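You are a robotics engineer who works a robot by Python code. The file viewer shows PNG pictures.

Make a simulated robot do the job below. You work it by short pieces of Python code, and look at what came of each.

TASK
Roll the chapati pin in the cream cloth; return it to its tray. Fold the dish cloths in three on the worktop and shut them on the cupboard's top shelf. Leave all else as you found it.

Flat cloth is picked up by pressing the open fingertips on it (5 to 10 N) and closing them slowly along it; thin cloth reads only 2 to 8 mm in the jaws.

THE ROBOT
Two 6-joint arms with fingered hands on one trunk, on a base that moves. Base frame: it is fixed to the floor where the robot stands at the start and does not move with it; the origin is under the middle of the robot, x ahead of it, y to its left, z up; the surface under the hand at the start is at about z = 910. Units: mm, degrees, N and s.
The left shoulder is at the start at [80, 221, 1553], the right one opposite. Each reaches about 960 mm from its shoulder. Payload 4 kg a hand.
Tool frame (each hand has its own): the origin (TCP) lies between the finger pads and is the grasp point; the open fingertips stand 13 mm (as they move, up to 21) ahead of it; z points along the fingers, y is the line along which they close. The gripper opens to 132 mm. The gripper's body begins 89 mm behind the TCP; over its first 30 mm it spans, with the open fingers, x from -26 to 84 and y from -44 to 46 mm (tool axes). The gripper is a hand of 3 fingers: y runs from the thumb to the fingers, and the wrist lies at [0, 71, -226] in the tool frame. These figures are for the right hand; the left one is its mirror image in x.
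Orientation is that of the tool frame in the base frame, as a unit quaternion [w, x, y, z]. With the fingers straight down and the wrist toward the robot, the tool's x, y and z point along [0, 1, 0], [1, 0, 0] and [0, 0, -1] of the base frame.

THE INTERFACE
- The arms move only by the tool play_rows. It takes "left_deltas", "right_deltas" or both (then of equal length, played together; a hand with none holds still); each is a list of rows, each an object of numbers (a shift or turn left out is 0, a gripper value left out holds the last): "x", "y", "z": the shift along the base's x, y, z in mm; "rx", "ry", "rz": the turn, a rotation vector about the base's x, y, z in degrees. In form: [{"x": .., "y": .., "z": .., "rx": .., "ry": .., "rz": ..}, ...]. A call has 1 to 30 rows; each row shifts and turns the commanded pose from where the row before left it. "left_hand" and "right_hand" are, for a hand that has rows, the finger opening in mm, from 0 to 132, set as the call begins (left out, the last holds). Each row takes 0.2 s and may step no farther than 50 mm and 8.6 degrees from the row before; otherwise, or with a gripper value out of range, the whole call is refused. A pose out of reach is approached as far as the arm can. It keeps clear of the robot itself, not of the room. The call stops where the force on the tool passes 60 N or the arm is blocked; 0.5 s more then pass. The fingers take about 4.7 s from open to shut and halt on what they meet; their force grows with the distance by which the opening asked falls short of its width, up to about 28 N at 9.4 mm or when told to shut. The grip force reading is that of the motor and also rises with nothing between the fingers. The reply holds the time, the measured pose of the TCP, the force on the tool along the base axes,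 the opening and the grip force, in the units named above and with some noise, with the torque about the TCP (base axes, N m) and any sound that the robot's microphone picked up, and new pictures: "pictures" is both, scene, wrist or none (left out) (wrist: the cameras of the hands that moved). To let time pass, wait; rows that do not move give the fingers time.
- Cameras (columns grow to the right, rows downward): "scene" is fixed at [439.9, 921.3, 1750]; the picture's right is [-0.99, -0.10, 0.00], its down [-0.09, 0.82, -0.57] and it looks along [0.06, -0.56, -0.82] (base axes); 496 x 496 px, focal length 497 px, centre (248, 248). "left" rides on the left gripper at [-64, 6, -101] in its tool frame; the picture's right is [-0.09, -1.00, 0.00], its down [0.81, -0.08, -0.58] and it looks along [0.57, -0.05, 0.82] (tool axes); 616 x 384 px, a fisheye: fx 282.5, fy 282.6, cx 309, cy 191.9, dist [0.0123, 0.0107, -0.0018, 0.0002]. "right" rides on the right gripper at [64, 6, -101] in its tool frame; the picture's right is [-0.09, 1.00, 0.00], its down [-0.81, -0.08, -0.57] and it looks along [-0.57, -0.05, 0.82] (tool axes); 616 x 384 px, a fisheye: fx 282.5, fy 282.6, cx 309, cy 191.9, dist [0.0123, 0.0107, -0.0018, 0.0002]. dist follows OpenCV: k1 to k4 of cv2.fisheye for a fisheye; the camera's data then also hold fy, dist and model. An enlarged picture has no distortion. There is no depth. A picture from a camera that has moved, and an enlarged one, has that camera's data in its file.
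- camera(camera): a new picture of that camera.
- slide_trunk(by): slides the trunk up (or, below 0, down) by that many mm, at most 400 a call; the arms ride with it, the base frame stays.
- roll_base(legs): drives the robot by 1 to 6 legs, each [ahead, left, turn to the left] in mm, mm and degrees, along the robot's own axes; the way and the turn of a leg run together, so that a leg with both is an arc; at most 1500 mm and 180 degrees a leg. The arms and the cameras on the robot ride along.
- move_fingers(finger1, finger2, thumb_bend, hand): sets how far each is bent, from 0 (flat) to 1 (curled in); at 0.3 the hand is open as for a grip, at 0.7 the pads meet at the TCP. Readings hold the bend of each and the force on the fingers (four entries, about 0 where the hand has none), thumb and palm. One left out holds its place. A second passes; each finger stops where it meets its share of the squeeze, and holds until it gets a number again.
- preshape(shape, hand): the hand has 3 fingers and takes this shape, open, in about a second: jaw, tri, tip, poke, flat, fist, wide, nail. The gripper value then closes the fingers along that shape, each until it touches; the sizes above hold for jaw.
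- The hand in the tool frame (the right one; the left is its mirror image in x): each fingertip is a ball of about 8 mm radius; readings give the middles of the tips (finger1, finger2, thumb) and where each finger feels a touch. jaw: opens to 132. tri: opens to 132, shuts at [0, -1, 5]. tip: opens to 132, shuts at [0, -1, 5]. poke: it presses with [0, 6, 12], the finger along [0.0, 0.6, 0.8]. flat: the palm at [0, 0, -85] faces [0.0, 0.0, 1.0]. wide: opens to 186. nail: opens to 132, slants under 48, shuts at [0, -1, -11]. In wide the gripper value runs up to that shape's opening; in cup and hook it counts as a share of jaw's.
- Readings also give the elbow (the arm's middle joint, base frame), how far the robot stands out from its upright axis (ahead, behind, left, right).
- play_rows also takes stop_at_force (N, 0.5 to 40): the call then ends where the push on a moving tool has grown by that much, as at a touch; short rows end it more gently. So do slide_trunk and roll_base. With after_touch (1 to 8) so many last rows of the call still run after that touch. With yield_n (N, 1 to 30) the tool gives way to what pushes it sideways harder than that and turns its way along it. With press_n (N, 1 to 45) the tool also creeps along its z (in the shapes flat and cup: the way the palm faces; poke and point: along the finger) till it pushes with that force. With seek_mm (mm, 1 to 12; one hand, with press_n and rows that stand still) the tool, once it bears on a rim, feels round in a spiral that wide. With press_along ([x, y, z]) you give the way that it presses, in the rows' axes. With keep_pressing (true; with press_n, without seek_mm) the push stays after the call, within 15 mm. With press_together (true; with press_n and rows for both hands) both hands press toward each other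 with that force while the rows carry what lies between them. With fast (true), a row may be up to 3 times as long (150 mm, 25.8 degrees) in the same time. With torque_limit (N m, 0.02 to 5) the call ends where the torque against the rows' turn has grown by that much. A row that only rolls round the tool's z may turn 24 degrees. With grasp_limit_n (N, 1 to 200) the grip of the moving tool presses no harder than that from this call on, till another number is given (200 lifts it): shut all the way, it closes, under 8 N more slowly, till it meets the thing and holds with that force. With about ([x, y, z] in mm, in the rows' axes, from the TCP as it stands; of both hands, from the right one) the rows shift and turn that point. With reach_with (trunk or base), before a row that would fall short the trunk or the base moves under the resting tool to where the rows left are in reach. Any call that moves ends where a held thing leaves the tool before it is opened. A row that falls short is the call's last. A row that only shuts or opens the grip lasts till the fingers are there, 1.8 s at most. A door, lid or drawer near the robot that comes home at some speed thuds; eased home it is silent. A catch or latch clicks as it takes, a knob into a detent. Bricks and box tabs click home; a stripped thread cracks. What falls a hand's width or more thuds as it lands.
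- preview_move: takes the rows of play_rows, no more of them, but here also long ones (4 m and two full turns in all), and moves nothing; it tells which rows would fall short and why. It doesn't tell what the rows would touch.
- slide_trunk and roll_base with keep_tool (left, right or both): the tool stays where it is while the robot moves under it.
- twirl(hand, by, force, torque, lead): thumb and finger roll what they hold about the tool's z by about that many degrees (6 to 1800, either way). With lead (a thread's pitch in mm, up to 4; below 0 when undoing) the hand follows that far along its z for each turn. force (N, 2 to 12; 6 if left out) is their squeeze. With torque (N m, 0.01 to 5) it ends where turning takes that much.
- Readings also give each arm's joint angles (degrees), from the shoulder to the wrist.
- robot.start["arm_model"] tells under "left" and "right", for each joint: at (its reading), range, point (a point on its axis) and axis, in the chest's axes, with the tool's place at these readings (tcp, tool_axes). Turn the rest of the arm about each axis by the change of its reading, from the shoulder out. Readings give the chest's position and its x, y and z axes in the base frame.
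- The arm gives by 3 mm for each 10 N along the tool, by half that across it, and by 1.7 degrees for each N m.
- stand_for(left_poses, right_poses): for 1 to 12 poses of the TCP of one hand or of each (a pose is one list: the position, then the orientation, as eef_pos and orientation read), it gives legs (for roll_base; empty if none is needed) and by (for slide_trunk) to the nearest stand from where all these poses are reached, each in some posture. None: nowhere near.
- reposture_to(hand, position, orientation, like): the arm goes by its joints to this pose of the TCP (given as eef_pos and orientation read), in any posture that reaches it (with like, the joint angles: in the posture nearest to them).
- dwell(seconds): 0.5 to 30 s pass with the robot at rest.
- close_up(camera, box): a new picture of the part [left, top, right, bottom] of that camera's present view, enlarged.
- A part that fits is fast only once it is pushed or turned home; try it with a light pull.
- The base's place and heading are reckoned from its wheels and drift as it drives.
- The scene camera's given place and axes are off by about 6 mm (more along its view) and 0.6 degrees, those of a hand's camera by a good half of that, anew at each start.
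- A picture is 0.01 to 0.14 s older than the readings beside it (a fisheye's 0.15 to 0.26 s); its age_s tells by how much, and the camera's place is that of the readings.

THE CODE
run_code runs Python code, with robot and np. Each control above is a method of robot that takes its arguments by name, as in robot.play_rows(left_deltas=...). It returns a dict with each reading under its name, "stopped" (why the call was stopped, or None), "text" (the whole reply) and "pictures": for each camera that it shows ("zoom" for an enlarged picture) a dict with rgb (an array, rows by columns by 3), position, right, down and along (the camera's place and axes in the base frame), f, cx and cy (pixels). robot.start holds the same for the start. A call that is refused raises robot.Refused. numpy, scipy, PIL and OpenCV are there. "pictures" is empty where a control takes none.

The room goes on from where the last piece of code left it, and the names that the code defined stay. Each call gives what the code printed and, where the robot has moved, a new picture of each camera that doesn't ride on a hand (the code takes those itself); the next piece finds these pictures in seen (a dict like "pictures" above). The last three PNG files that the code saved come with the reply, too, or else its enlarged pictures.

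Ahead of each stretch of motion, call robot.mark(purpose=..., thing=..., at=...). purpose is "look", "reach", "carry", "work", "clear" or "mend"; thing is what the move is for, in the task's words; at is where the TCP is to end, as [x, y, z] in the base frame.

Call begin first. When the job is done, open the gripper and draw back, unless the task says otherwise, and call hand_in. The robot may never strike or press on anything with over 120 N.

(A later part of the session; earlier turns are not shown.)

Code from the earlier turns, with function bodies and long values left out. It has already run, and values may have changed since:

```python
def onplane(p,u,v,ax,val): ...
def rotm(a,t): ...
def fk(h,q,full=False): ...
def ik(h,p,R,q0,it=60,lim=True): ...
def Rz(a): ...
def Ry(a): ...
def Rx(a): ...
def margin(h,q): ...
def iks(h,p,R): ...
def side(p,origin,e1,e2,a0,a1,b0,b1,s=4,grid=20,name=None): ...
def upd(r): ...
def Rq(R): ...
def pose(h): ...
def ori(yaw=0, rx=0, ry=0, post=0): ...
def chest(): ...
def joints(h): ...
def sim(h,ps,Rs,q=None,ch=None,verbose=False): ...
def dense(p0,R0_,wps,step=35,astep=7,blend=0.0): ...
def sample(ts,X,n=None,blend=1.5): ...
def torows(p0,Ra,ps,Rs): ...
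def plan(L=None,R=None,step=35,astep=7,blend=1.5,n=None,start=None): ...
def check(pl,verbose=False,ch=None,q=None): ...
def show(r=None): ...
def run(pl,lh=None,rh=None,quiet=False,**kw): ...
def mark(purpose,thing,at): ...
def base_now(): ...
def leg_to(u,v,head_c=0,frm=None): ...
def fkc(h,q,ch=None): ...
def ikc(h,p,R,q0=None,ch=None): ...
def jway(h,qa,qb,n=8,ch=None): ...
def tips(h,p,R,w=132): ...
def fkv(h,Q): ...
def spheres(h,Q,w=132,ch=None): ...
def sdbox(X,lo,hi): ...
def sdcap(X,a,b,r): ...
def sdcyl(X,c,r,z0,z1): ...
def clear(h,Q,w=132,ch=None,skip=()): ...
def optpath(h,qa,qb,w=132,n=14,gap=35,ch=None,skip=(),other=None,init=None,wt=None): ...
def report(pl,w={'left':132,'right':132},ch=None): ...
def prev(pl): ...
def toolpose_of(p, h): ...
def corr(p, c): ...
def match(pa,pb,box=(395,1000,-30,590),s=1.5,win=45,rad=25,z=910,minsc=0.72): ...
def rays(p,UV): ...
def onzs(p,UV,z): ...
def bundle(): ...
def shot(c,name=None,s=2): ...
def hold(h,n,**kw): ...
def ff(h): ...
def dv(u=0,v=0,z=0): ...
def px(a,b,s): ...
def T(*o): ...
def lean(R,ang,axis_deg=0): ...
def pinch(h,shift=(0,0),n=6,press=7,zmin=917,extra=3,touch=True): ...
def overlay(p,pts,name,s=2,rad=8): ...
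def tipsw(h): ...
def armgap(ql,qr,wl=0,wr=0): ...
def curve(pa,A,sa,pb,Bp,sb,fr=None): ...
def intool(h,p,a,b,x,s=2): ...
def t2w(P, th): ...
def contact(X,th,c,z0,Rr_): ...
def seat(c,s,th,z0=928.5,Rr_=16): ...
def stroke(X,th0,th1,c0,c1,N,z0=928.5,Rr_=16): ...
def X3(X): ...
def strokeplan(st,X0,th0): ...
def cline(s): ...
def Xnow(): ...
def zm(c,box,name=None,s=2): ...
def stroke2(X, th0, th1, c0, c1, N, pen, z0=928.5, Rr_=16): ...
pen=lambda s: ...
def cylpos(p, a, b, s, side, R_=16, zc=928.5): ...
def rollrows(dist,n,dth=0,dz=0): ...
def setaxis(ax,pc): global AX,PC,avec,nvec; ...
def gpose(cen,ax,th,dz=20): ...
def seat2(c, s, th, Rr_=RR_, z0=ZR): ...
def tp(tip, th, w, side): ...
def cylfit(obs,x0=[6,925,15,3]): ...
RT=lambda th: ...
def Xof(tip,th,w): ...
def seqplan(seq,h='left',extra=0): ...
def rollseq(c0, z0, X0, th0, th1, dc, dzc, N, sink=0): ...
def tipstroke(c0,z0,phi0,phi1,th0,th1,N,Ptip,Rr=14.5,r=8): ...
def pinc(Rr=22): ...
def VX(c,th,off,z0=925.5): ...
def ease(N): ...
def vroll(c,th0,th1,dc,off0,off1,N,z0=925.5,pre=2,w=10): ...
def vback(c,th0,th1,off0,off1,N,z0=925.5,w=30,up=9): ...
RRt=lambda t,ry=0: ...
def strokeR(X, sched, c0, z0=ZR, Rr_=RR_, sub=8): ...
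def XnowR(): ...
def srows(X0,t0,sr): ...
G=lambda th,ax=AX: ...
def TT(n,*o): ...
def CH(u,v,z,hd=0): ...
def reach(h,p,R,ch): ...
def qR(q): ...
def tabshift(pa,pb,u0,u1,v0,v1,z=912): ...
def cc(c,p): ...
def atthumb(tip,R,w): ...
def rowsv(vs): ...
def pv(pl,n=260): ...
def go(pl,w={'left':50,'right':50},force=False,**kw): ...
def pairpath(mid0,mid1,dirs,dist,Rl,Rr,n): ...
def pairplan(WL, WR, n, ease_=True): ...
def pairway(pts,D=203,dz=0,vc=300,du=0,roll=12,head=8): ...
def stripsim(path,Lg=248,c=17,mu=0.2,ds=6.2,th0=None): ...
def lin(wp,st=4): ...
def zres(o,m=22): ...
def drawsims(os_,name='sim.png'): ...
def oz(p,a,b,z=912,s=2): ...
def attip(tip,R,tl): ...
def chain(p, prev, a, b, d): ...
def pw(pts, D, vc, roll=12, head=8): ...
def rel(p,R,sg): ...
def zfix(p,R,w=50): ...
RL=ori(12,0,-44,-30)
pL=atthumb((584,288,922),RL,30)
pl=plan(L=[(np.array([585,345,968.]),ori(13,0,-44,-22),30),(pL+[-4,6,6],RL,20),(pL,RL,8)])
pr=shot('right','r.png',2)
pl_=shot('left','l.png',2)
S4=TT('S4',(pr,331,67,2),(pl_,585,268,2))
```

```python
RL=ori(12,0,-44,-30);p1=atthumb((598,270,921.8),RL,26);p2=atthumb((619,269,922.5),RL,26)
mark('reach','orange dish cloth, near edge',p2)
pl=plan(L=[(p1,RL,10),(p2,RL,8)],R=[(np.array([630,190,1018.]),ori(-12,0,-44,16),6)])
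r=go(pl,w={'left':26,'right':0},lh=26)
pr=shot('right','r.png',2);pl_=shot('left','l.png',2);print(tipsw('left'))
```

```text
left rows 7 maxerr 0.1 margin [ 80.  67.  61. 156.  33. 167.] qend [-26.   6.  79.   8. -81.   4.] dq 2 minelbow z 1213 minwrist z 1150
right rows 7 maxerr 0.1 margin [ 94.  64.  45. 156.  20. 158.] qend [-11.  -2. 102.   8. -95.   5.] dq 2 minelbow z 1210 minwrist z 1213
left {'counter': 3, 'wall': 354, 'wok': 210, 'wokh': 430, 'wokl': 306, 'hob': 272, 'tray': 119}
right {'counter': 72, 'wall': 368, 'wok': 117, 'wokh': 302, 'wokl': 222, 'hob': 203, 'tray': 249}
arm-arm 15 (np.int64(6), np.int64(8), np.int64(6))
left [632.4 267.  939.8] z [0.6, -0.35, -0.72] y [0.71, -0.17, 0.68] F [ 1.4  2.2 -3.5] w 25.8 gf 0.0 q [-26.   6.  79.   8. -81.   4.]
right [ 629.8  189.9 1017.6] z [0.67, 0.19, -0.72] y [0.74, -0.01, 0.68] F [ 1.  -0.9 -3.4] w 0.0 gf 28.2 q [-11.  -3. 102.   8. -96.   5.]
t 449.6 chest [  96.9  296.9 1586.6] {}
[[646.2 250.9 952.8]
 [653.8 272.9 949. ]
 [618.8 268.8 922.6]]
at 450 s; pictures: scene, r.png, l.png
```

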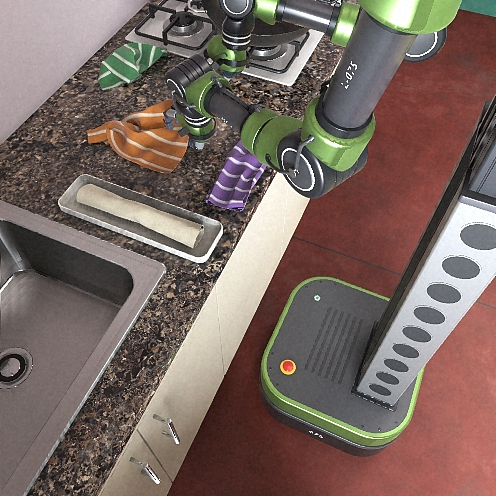

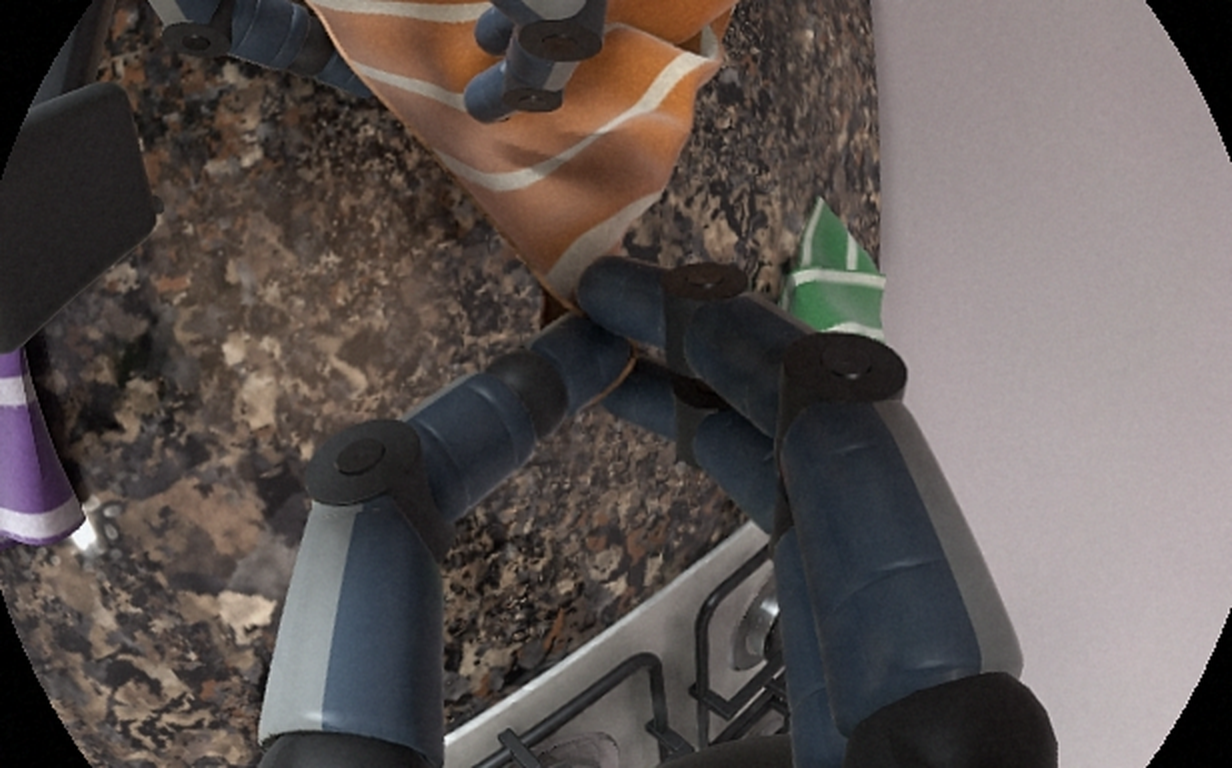

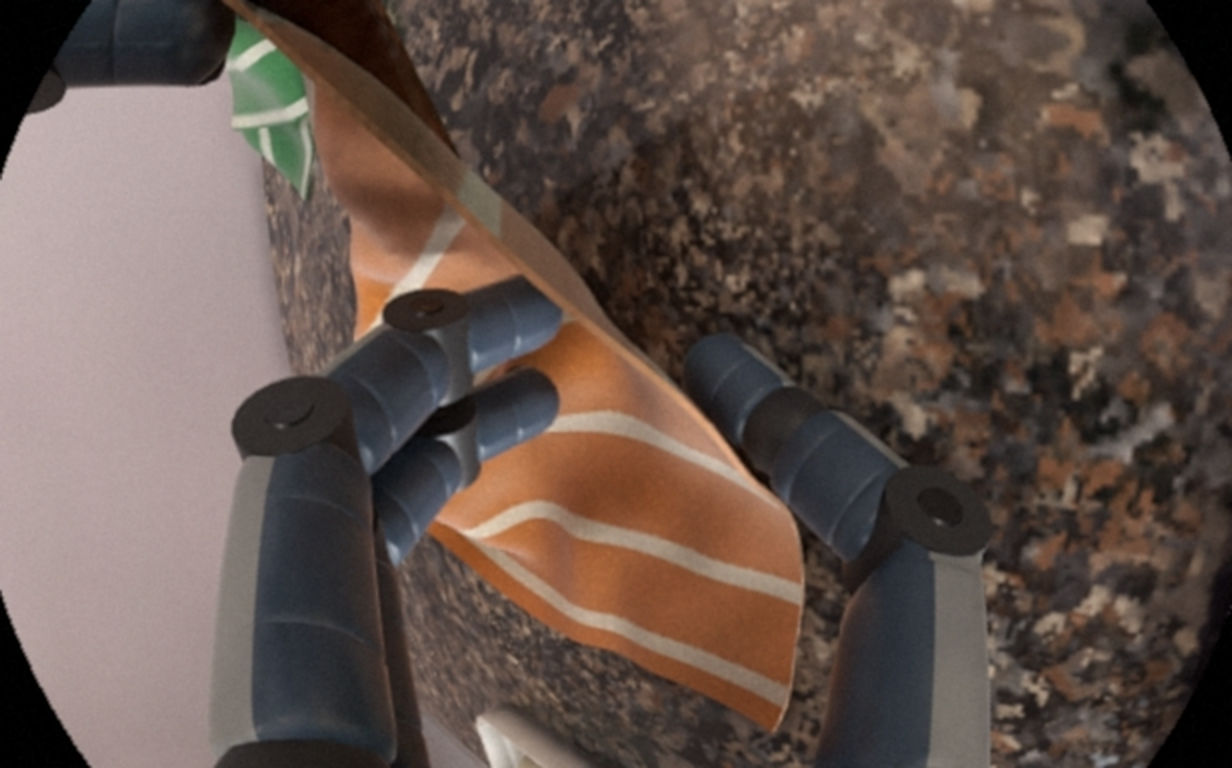

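```python
W=[]
for t,hd,st in (((622,290,927),-26,9),((623,318,933),-20,13),((624,345,938),-14,13)):
    RL=ori(12,0,-46,hd);W.append((atthumb(t,RL,20),RL,st))
mark('reach','orange dish cloth, near left corner',W[-1][0])
pl=plan(L=W,R=[(np.array([630,190,1010.]),ori(-12,0,-44,12),4)])
r=go(pl,w={'left':20,'right':0},lh=20)
pr=shot('right','r.png',2);pl_=shot('left','l.png',2);print(tipsw('left'))
```

```text
left rows 9 maxerr 0.2 margin [ 81.  66.  59. 156.  34. 158.] qend [-20.  -0.  88.   7. -80.  14.] dq 2 minelbow z 1212 minwrist z 1150
right rows 9 maxerr 0.0 margin [ 94.  63.  45. 156.  20. 162.] qend [-13.  -3. 101.   8. -93.  10.] dq 1 minelbow z 1210 minwrist z 1220
left {'counter': 6, 'wall': 356, 'wok': 213, 'wokh': 435, 'wokl': 310, 'hob': 275, 'tray': 91}
right {'counter': 82, 'wall': 368, 'wok': 117, 'wokh': 302, 'wokl': 225, 'hob': 204, 'tray': 255}
arm-arm 18 (np.int64(0), np.int64(8), np.int64(6))
left [634.9 346.6 954.1] z [0.7, -0.17, -0.7] y [0.71, 0.04, 0.7] F [ 1.2  1.4 -3.1] w 19.4 gf 0.1 q [-20.  -0.  88.   7. -81.  14.]
right [ 629.9  189.8 1010.4] z [0.68, 0.15, -0.72] y [0.73, -0.05, 0.68] F [ 0.7 -1.6 -3.7] w 0.0 gf 27.8 q [-12.  -3. 101.   8. -94.  10.]
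t 451.9 chest [  96.7  297.2 1586.6] {}
[[650.  334.5 965.4]
 [653.1 357.9 960.8]
 [624.2 344.6 937.5]]
at 452 s; pictures: scene, r.png, l.png
```

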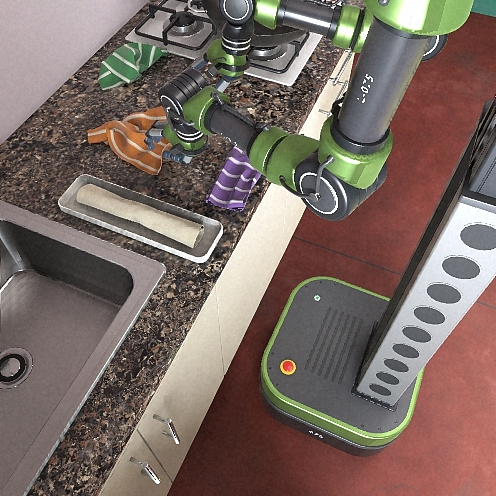

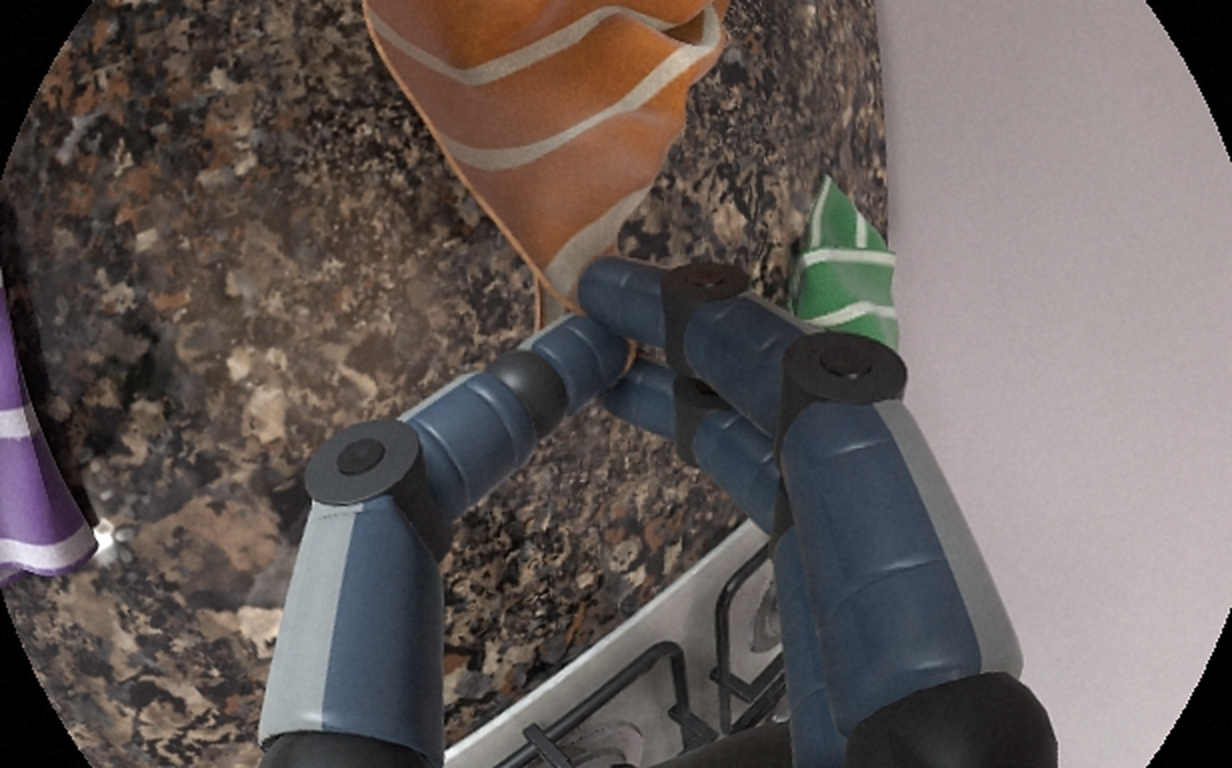

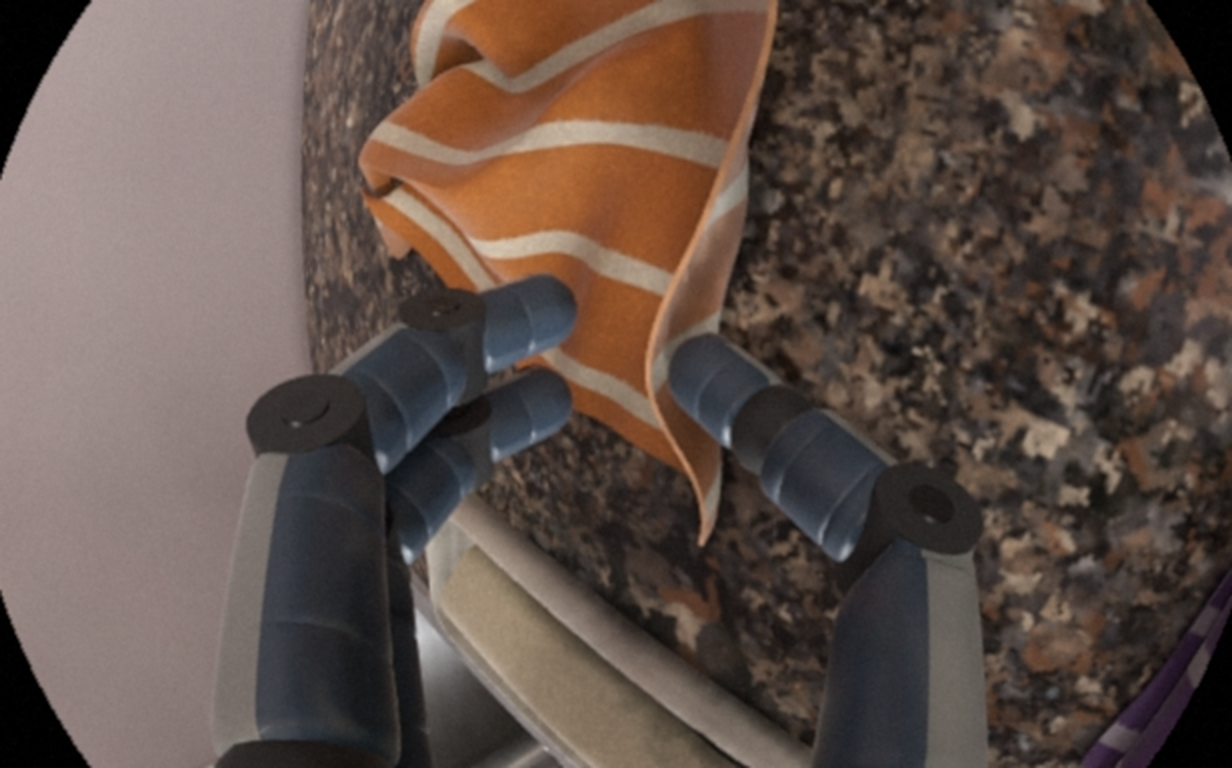

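```python
for z in (940,945,950,955): print(z,'S3',oz(pl_,712,218,z),'S2',oz(pl_,650,385,z),'S1',oz(pl_,702,520,z),'B',oz(pl_,703,547,z))
ps=zm('scene',[110,110,210,190],'z1.png',2)
z=zm('left',[270,130,410,290],'z2.png',2)
```

```text
940 S3 [628. 311. 940.] S2 [637. 353. 940.] S1 [614. 379. 940.] B [612. 386. 940.]
945 S3 [624. 310. 945.] S2 [633. 350. 945.] S1 [612. 375. 945.] B [610. 382. 945.]
950 S3 [621. 310. 950.] S2 [629. 347. 950.] S1 [609. 371. 950.] B [607. 377. 950.]
955 S3 [618. 309. 955.] S2 [625. 344. 955.] S1 [607. 367. 955.] B [605. 373. 955.]
at 452 s; pictures: z1.png, z2.png
```

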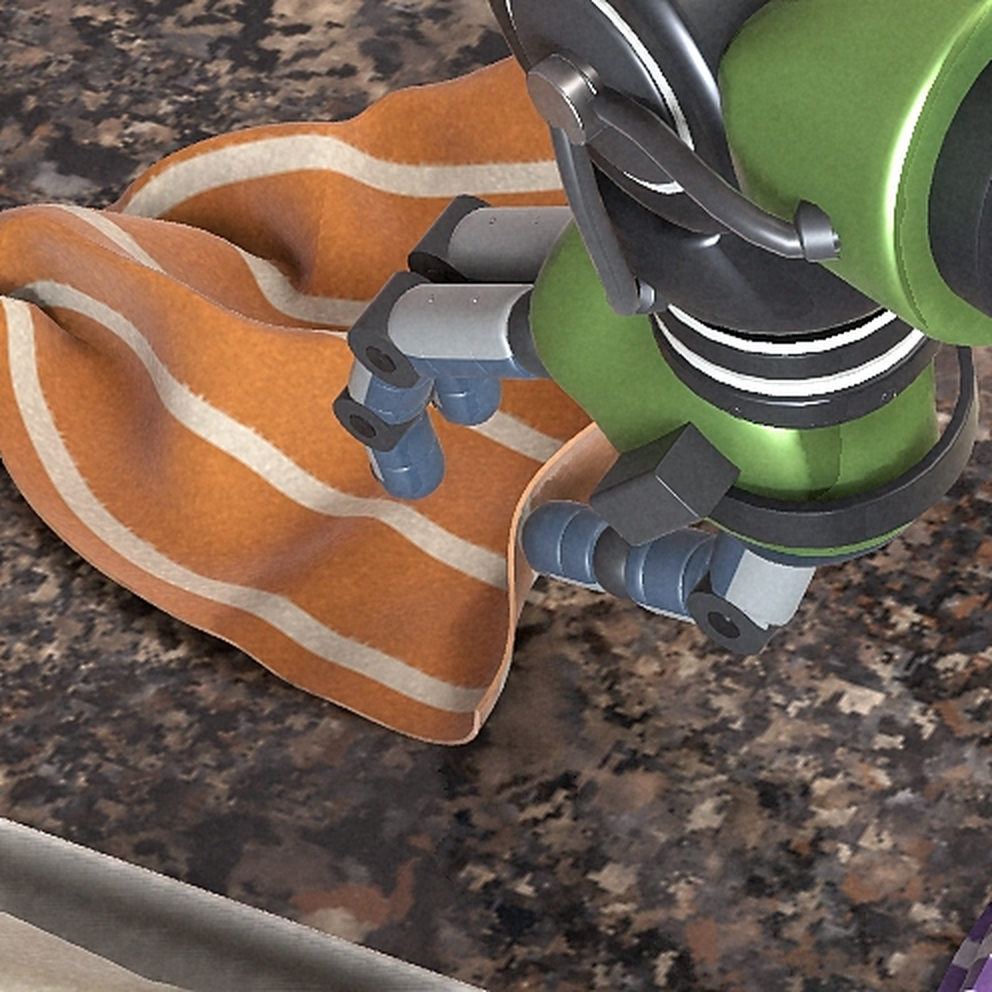

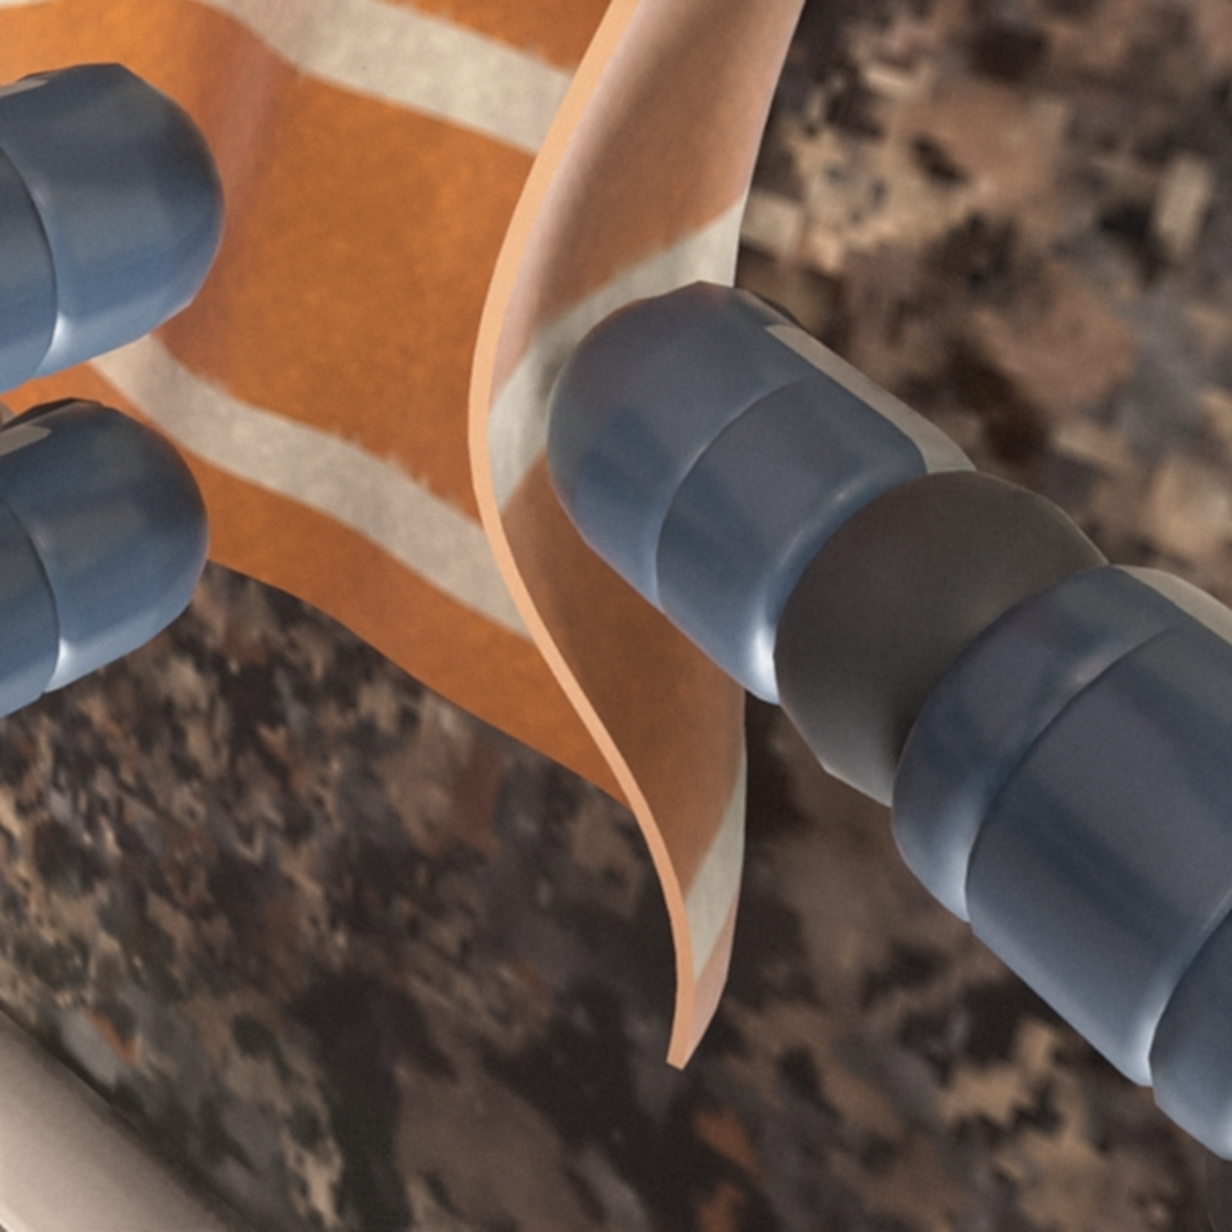

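```python
Bc=TT('B',(ps,477,716,2),(z,677,1062,2))
S2=TT('S2',(ps,516,520,2),(z,482,455,2))
```

```text
B [617.1 393.8 931.4] [0.1 0.1]
S2 [631.6 348.1 945.5] [0.8 0.8]
at 452 s; pictures: none, as the robot has not moved
```

```python
W=[]
for t,tl,hd,st in (((622,362,928),44,-11,8),((619,380,923.5),42,-8,8)):
    RL=ori(12,0,-tl,hd);W.append((atthumb(t,RL,20),RL,st))
mark('reach','orange dish cloth, near left corner',W[-1][0])
pl=plan(L=W)
r=go(pl,w={'left':20,'right':0})
print(tipsw('left'))
ps=zm('scene',[110,110,210,190],'z1.png',2)
z=zm('left',[270,130,410,290],'z2.png',2)
```

```text
left rows 7 maxerr 0.1 margin [ 87.  66.  59. 157.  32. 155.] qend [-16.  -0.  86.   7. -83.  17.] dq 1 minelbow z 1212 minwrist z 1153
left {'counter': 5, 'wall': 356, 'wok': 270, 'wokh': 493, 'wokl': 362, 'hob': 334, 'tray': 58}
arm-arm 47 (np.int64(0), np.int64(6), np.int64(6))
left [630.9 381.9 938.8] z [0.66, -0.09, -0.75] y [0.75, 0.11, 0.65] F [ 1.3  1.7 -2.4] w 19.4 gf 0.0 q [-17.  -0.  87.   7. -83.  17.]
right [ 629.6  190.  1010. ] z [0.68, 0.15, -0.72] y [0.73, -0.05, 0.68] F [ 1.2 -1.  -3.2] w 0.0 gf 27.6 q [-12.  -3. 101.   8. -94.  10.]
t 454.0 chest [  96.8  297.3 1586.6] {}
[[647.9 371.4 948.8]
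 [648.2 395.  944.5]
 [619.4 379.  922.9]]
at 454 s; pictures: scene, z1.png, z2.png
```

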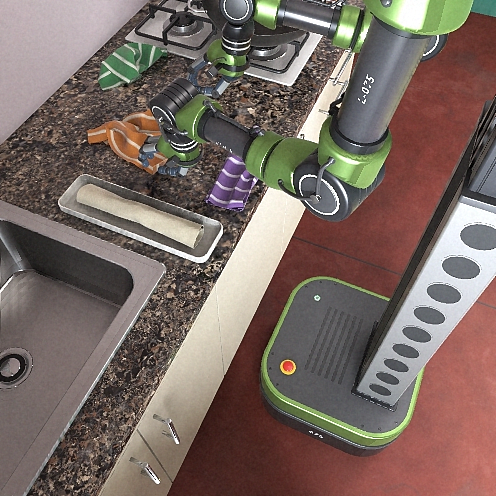

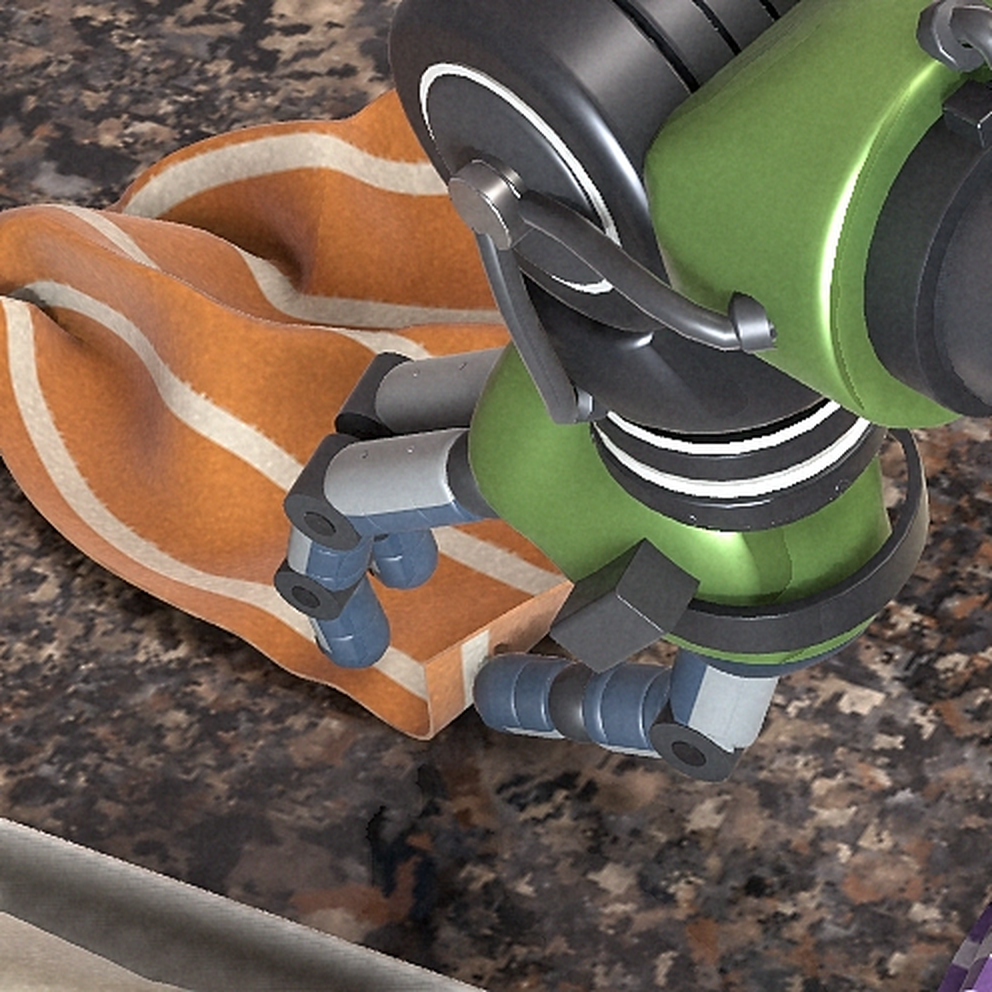

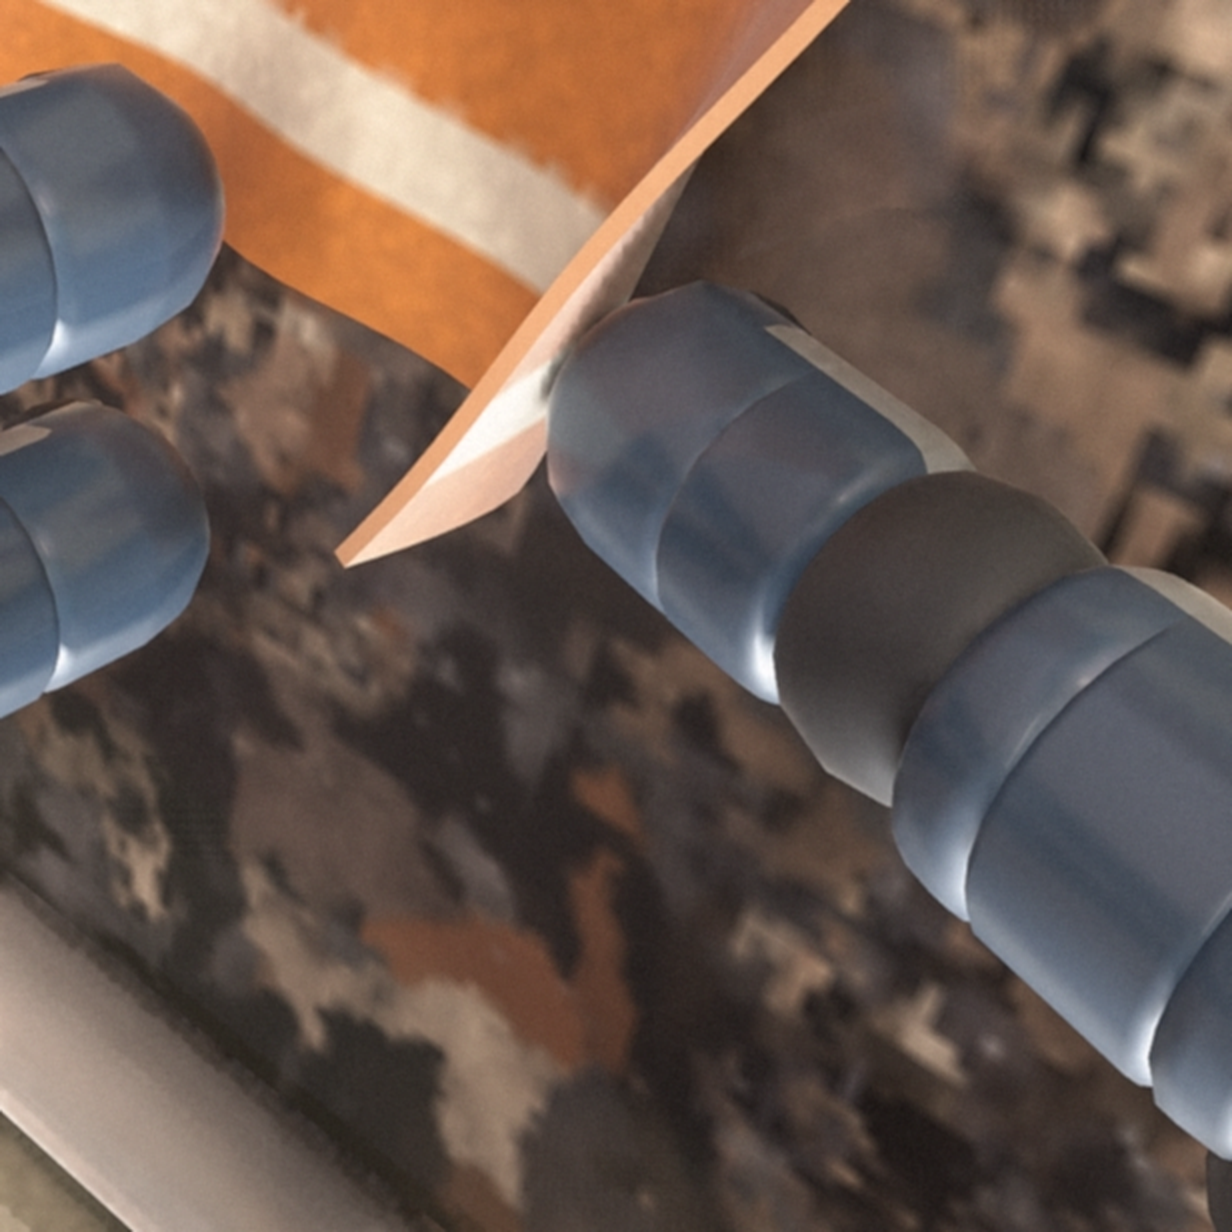

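```python
rows=rowsv([(-1.5,-0.5,-0.8),(-2,-0.7,-1.3),(-2,-0.7,-1.5),(-1.5,-0.3,-1.5),(-0.5,0,-0.9),(0,0,0),(0,0,0)])
r=upd(robot.play_rows(left_deltas=rows,left_hand=0));show(r);ff('left');print(tipsw('left'))
ps=zm('scene',[110,110,210,190],'z1.png',2)
z=zm('left',[250,110,410,290],'z2.png',2)
```

```text
left [623.4 380.2 932.7] z [0.66, -0.09, -0.75] y [0.75, 0.11, 0.65] F [ 1.7  1.7 -2.8] w 0.0 gf 27.9 q [-17.  -1.  87.   7. -82.  18.]
right [ 629.6  190.1 1010.1] z [0.68, 0.15, -0.72] y [0.73, -0.05, 0.68] F [ 0.9 -1.3 -3.5] w 0.0 gf 27.6 q [-12.  -3. 101.   8. -94.  10.]
t 456.2 chest [  96.7  297.3 1586.6] {}
left ff [0.0, 0.0, 0.0, 0.0, 0.0, 0.0] tips [[-12.2, 2.5, 4.2], [12.8, 0.1, 5.5], [0.1, -4.7, 3.3]] bend [0.72, 0.73, 0.7]
[[628.3 368.  932.9]
 [626.9 392.4 926.9]
 [622.1 379.5 927.2]]
at 456 s; pictures: scene, z1.png, z2.png
```

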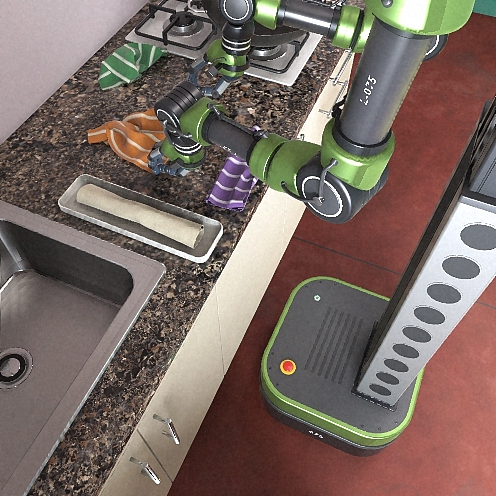

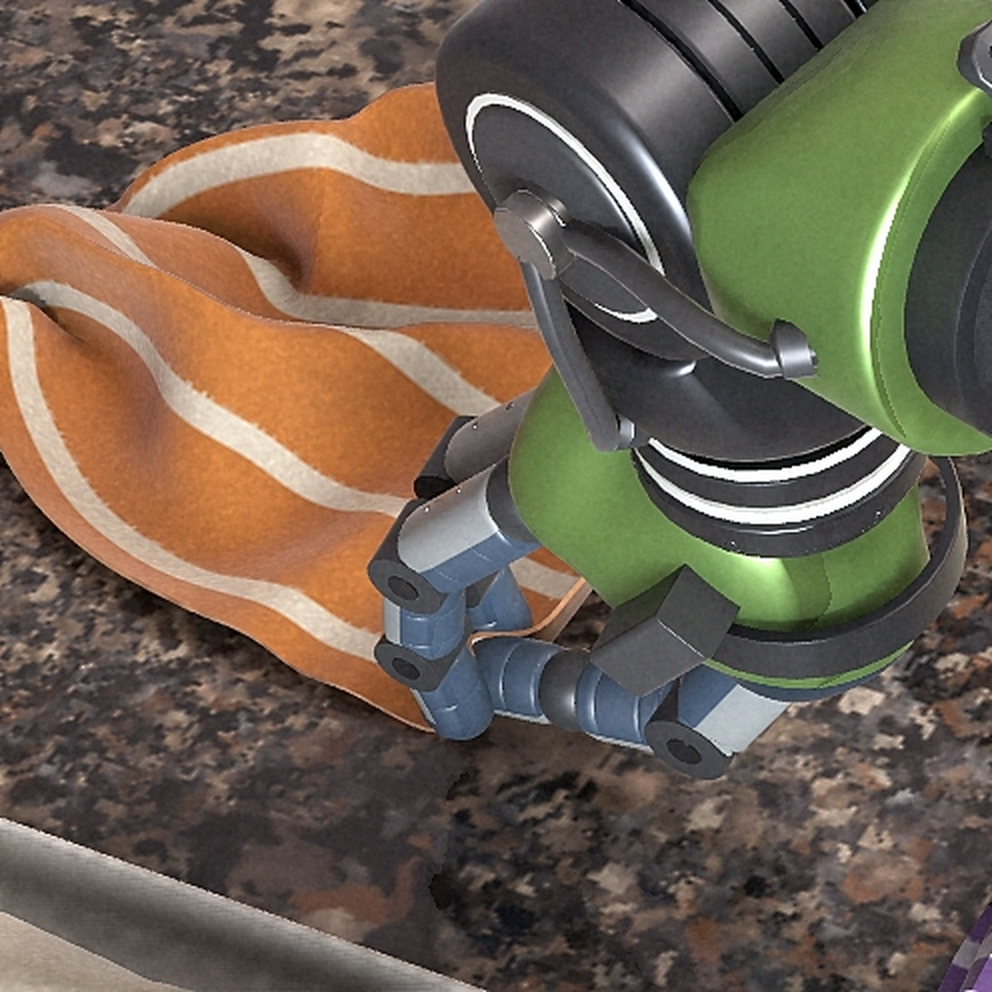

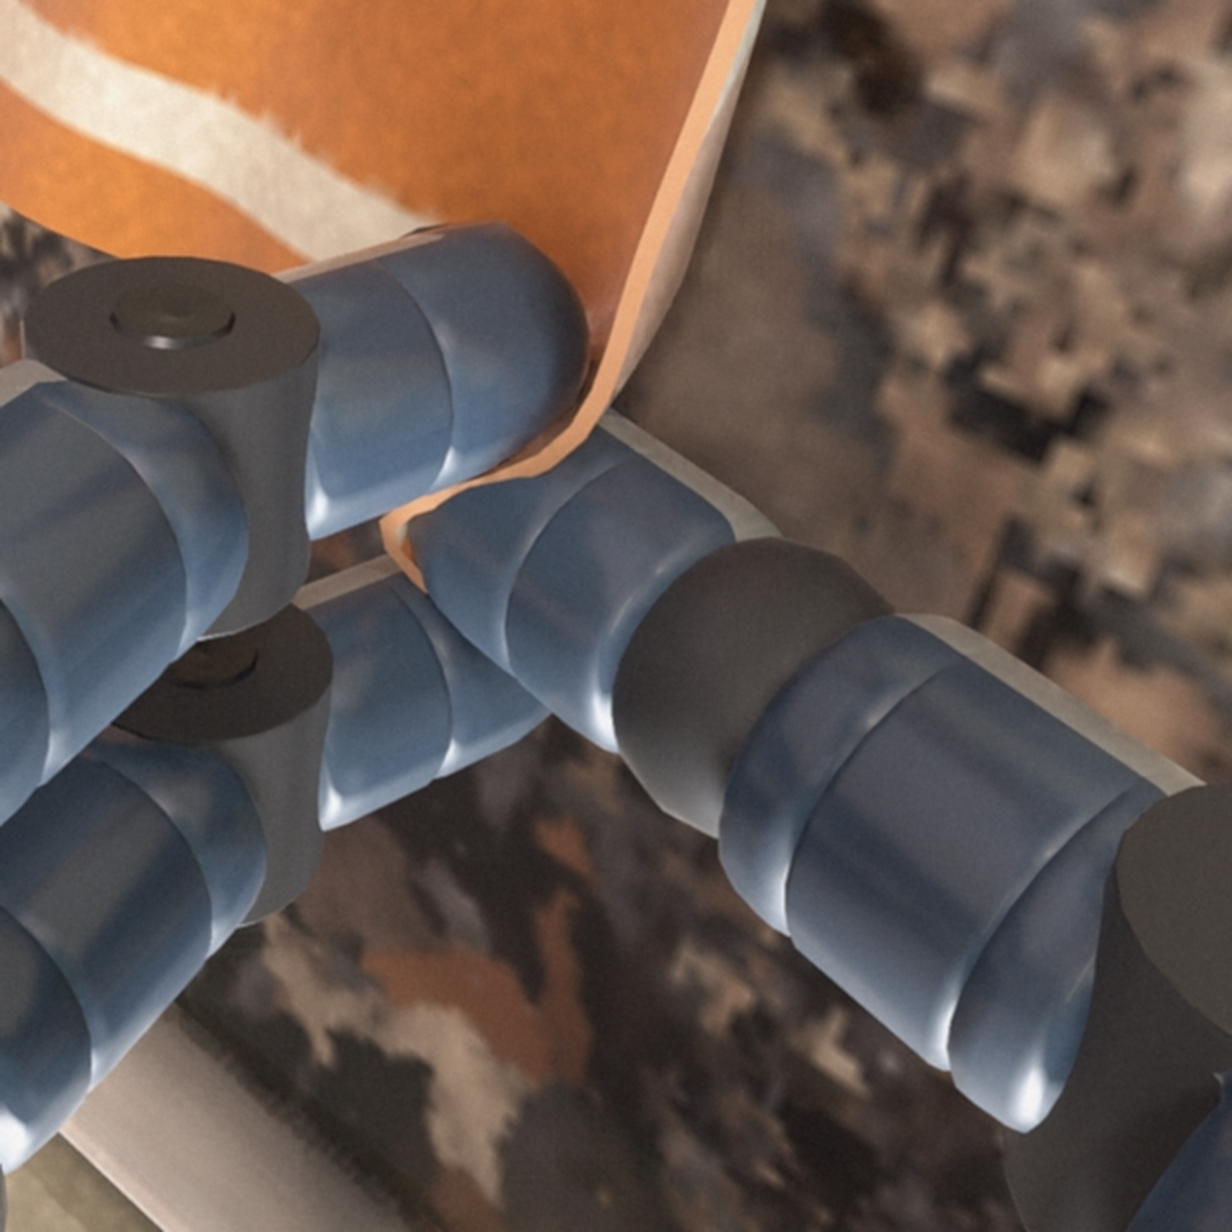

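```python
WL,WR=pw([(650,1020,652,1050,50),(705,1115,705,1120,60),(750,1200,750,1200,70)],208,298)
WL[0][0][1]=396
mark('work','orange dish cloth: hang it out',WR[-1][0])
pl=pairplan(WL,WR,13)
r=go(pl,w={'left':0,'right':0})
pr=shot('right','r.png',2);pl_=shot('left','l.png',2);ps=zm('scene',[0,20,240,260],'z1.png',2)
```

```text
left rows 13 maxerr 0.1 margin [ 90.  63.  36. 157.  27. 155.] qend [-10.   6. 111.   6. -87.  11.] dq 4 minelbow z 1211 minwrist z 1154
right rows 13 maxerr 0.2 margin [ 93.  63.  36. 157.  22. 157.] qend [-11.   6. 111.   6. -86.  12.] dq 1 minelbow z 1210 minwrist z 1221
left {'counter': 13, 'wall': 250, 'wok': 295, 'wokh': 518, 'wokl': 385, 'hob': 357, 'tray': 58}
right {'counter': 84, 'wall': 250, 'wok': 122, 'wokh': 299, 'wokl': 210, 'hob': 206, 'tray': 256}
arm-arm 60 (np.int64(4), np.int64(6), np.int64(6))
left [ 750.   402.2 1200. ] z [0.93, -0.13, -0.34] y [0.36, 0.16, 0.92] F [ 1.3  0.9 -4.7] w 0.0 gf 28.3 q [-11.   6. 112.   6. -87.  11.]
right [ 750.8  194.1 1200.3] z [0.93, 0.13, -0.34] y [0.35, -0.16, 0.92] F [ 1.2 -2.4 -5.5] w 0.0 gf 28.2 q [-11.   6. 112.   6. -86.  12.]
t 459.3 chest [  97.5  297.4 1586.6] {}
at 462 s; pictures: scene, r.png, l.png, z1.png
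```

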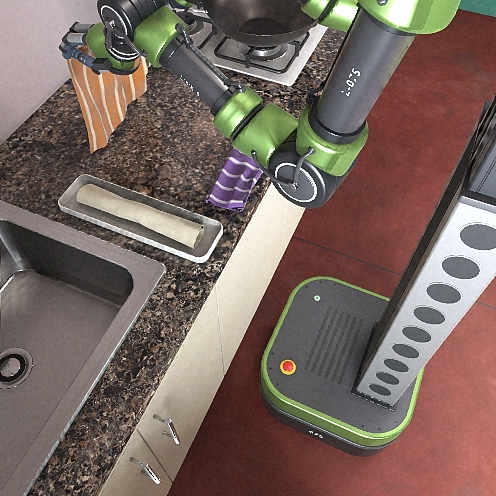

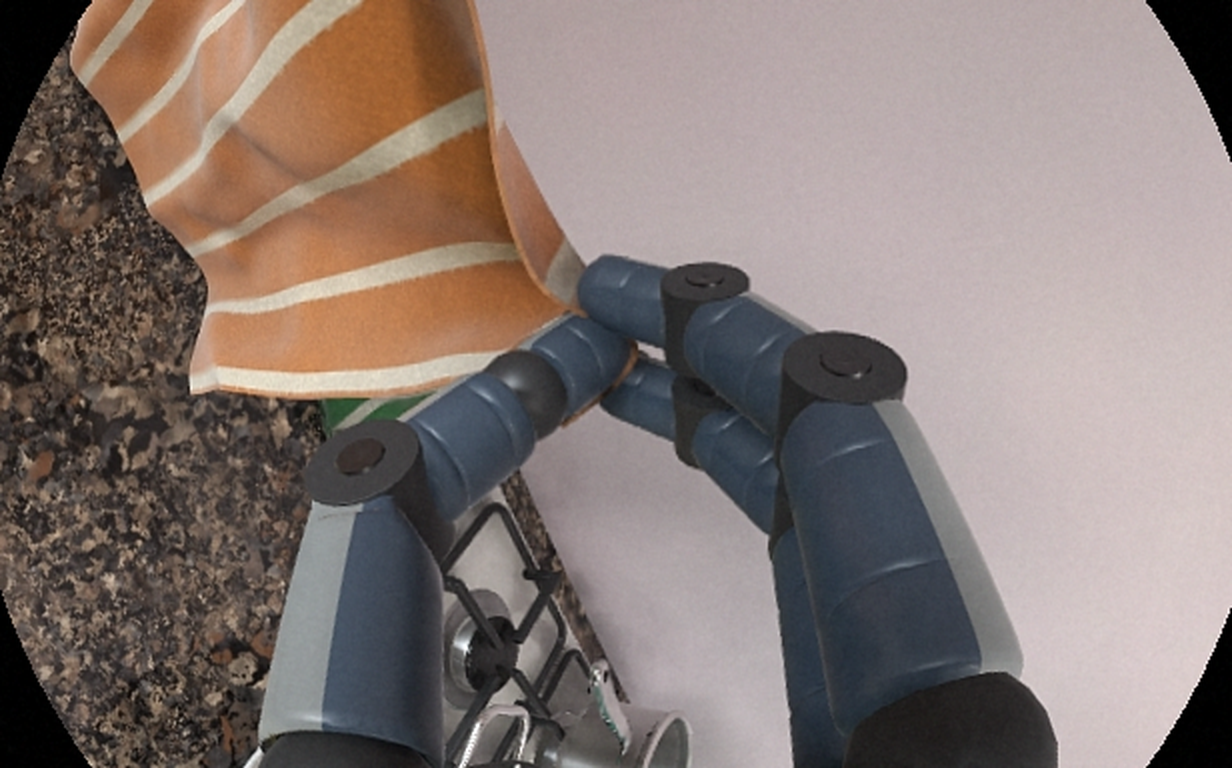

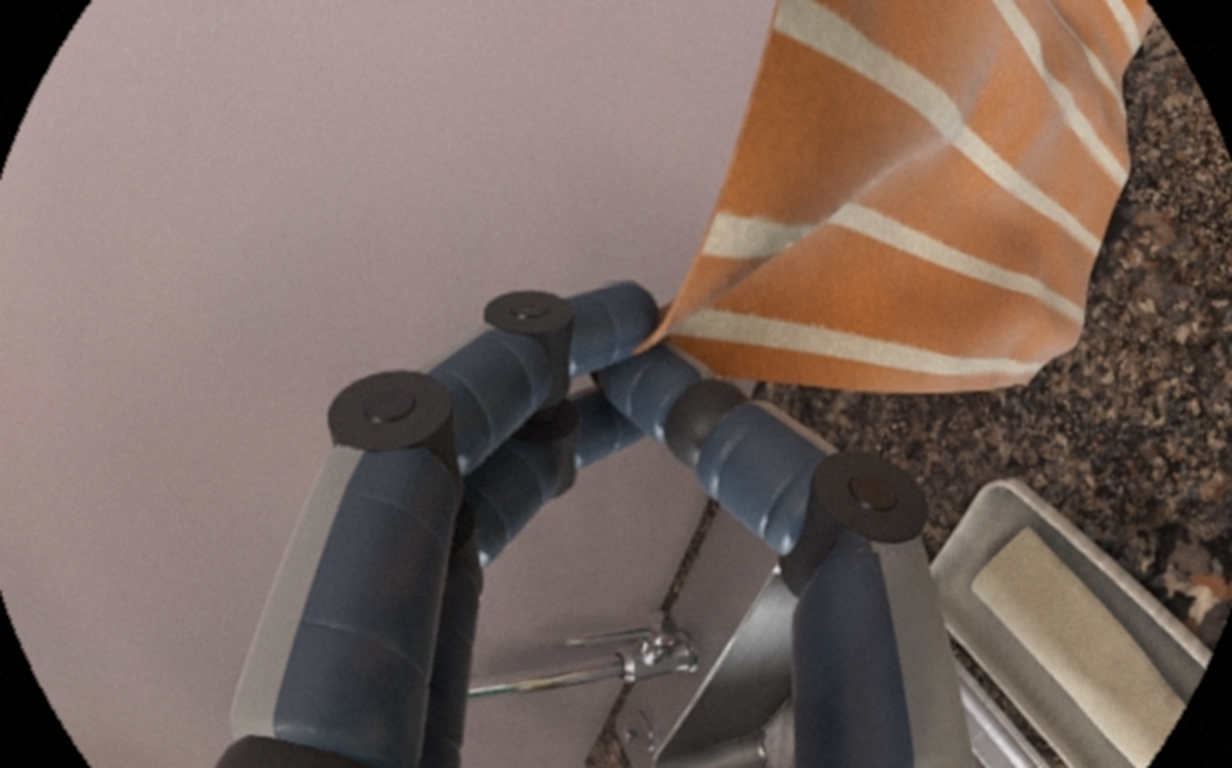

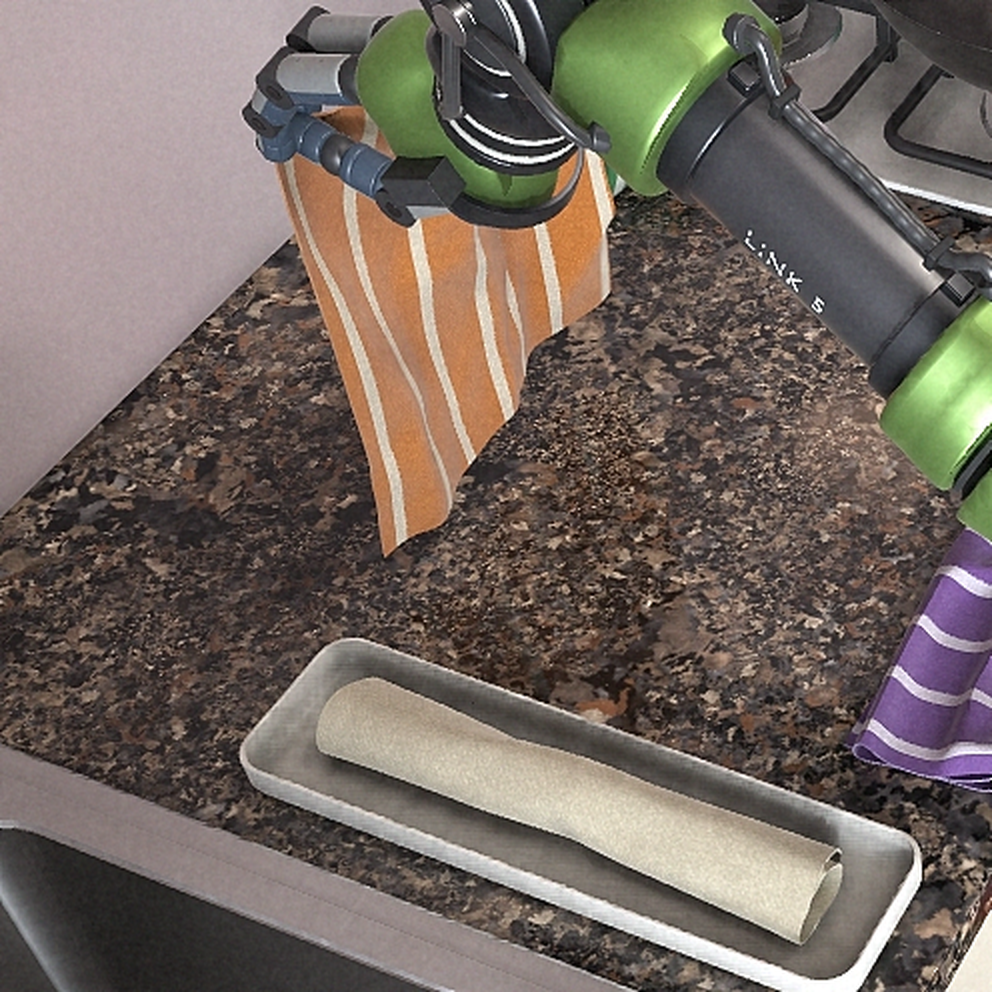

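```python
TT('D',(ps,386,556,2),(pl_,1028,383,2))
TT('C',(ps,609,292,2),(pr,192,392,2))
TT('S3b',(ps,468,459,2),(pl_,1097,247,2))
TT('S4b',(ps,512,415,2),(pl_,1124,178,2),(pr,121,138,2))
TT('S4top',(pr,483,105,2),(pl_,778,15,2))
for h in('left','right'): print(tipsw(h))
```

```text
D [774.8 409.  934.4] [0.7 0.7]
C [756.9 188.8 958.9] [3.4 3.4]
S3b [772.2 326.2 936.6] [3.1 3.1]
S4b [757.5 305.2 970.3] [10.2 13.3 13.5]
S4top [ 933.3  266.6 1060.7] [0.2 0.2]
[[ 754.   390.5 1201.6]
 [ 754.4  412.6 1195.7]
 [ 751.4  401.1 1194.5]]
[[ 755.   206.6 1201.1]
 [ 755.4  183.1 1197.5]
 [ 751.7  195.4 1194.1]]
at 462 s; pictures: none, as the robot has not moved
```

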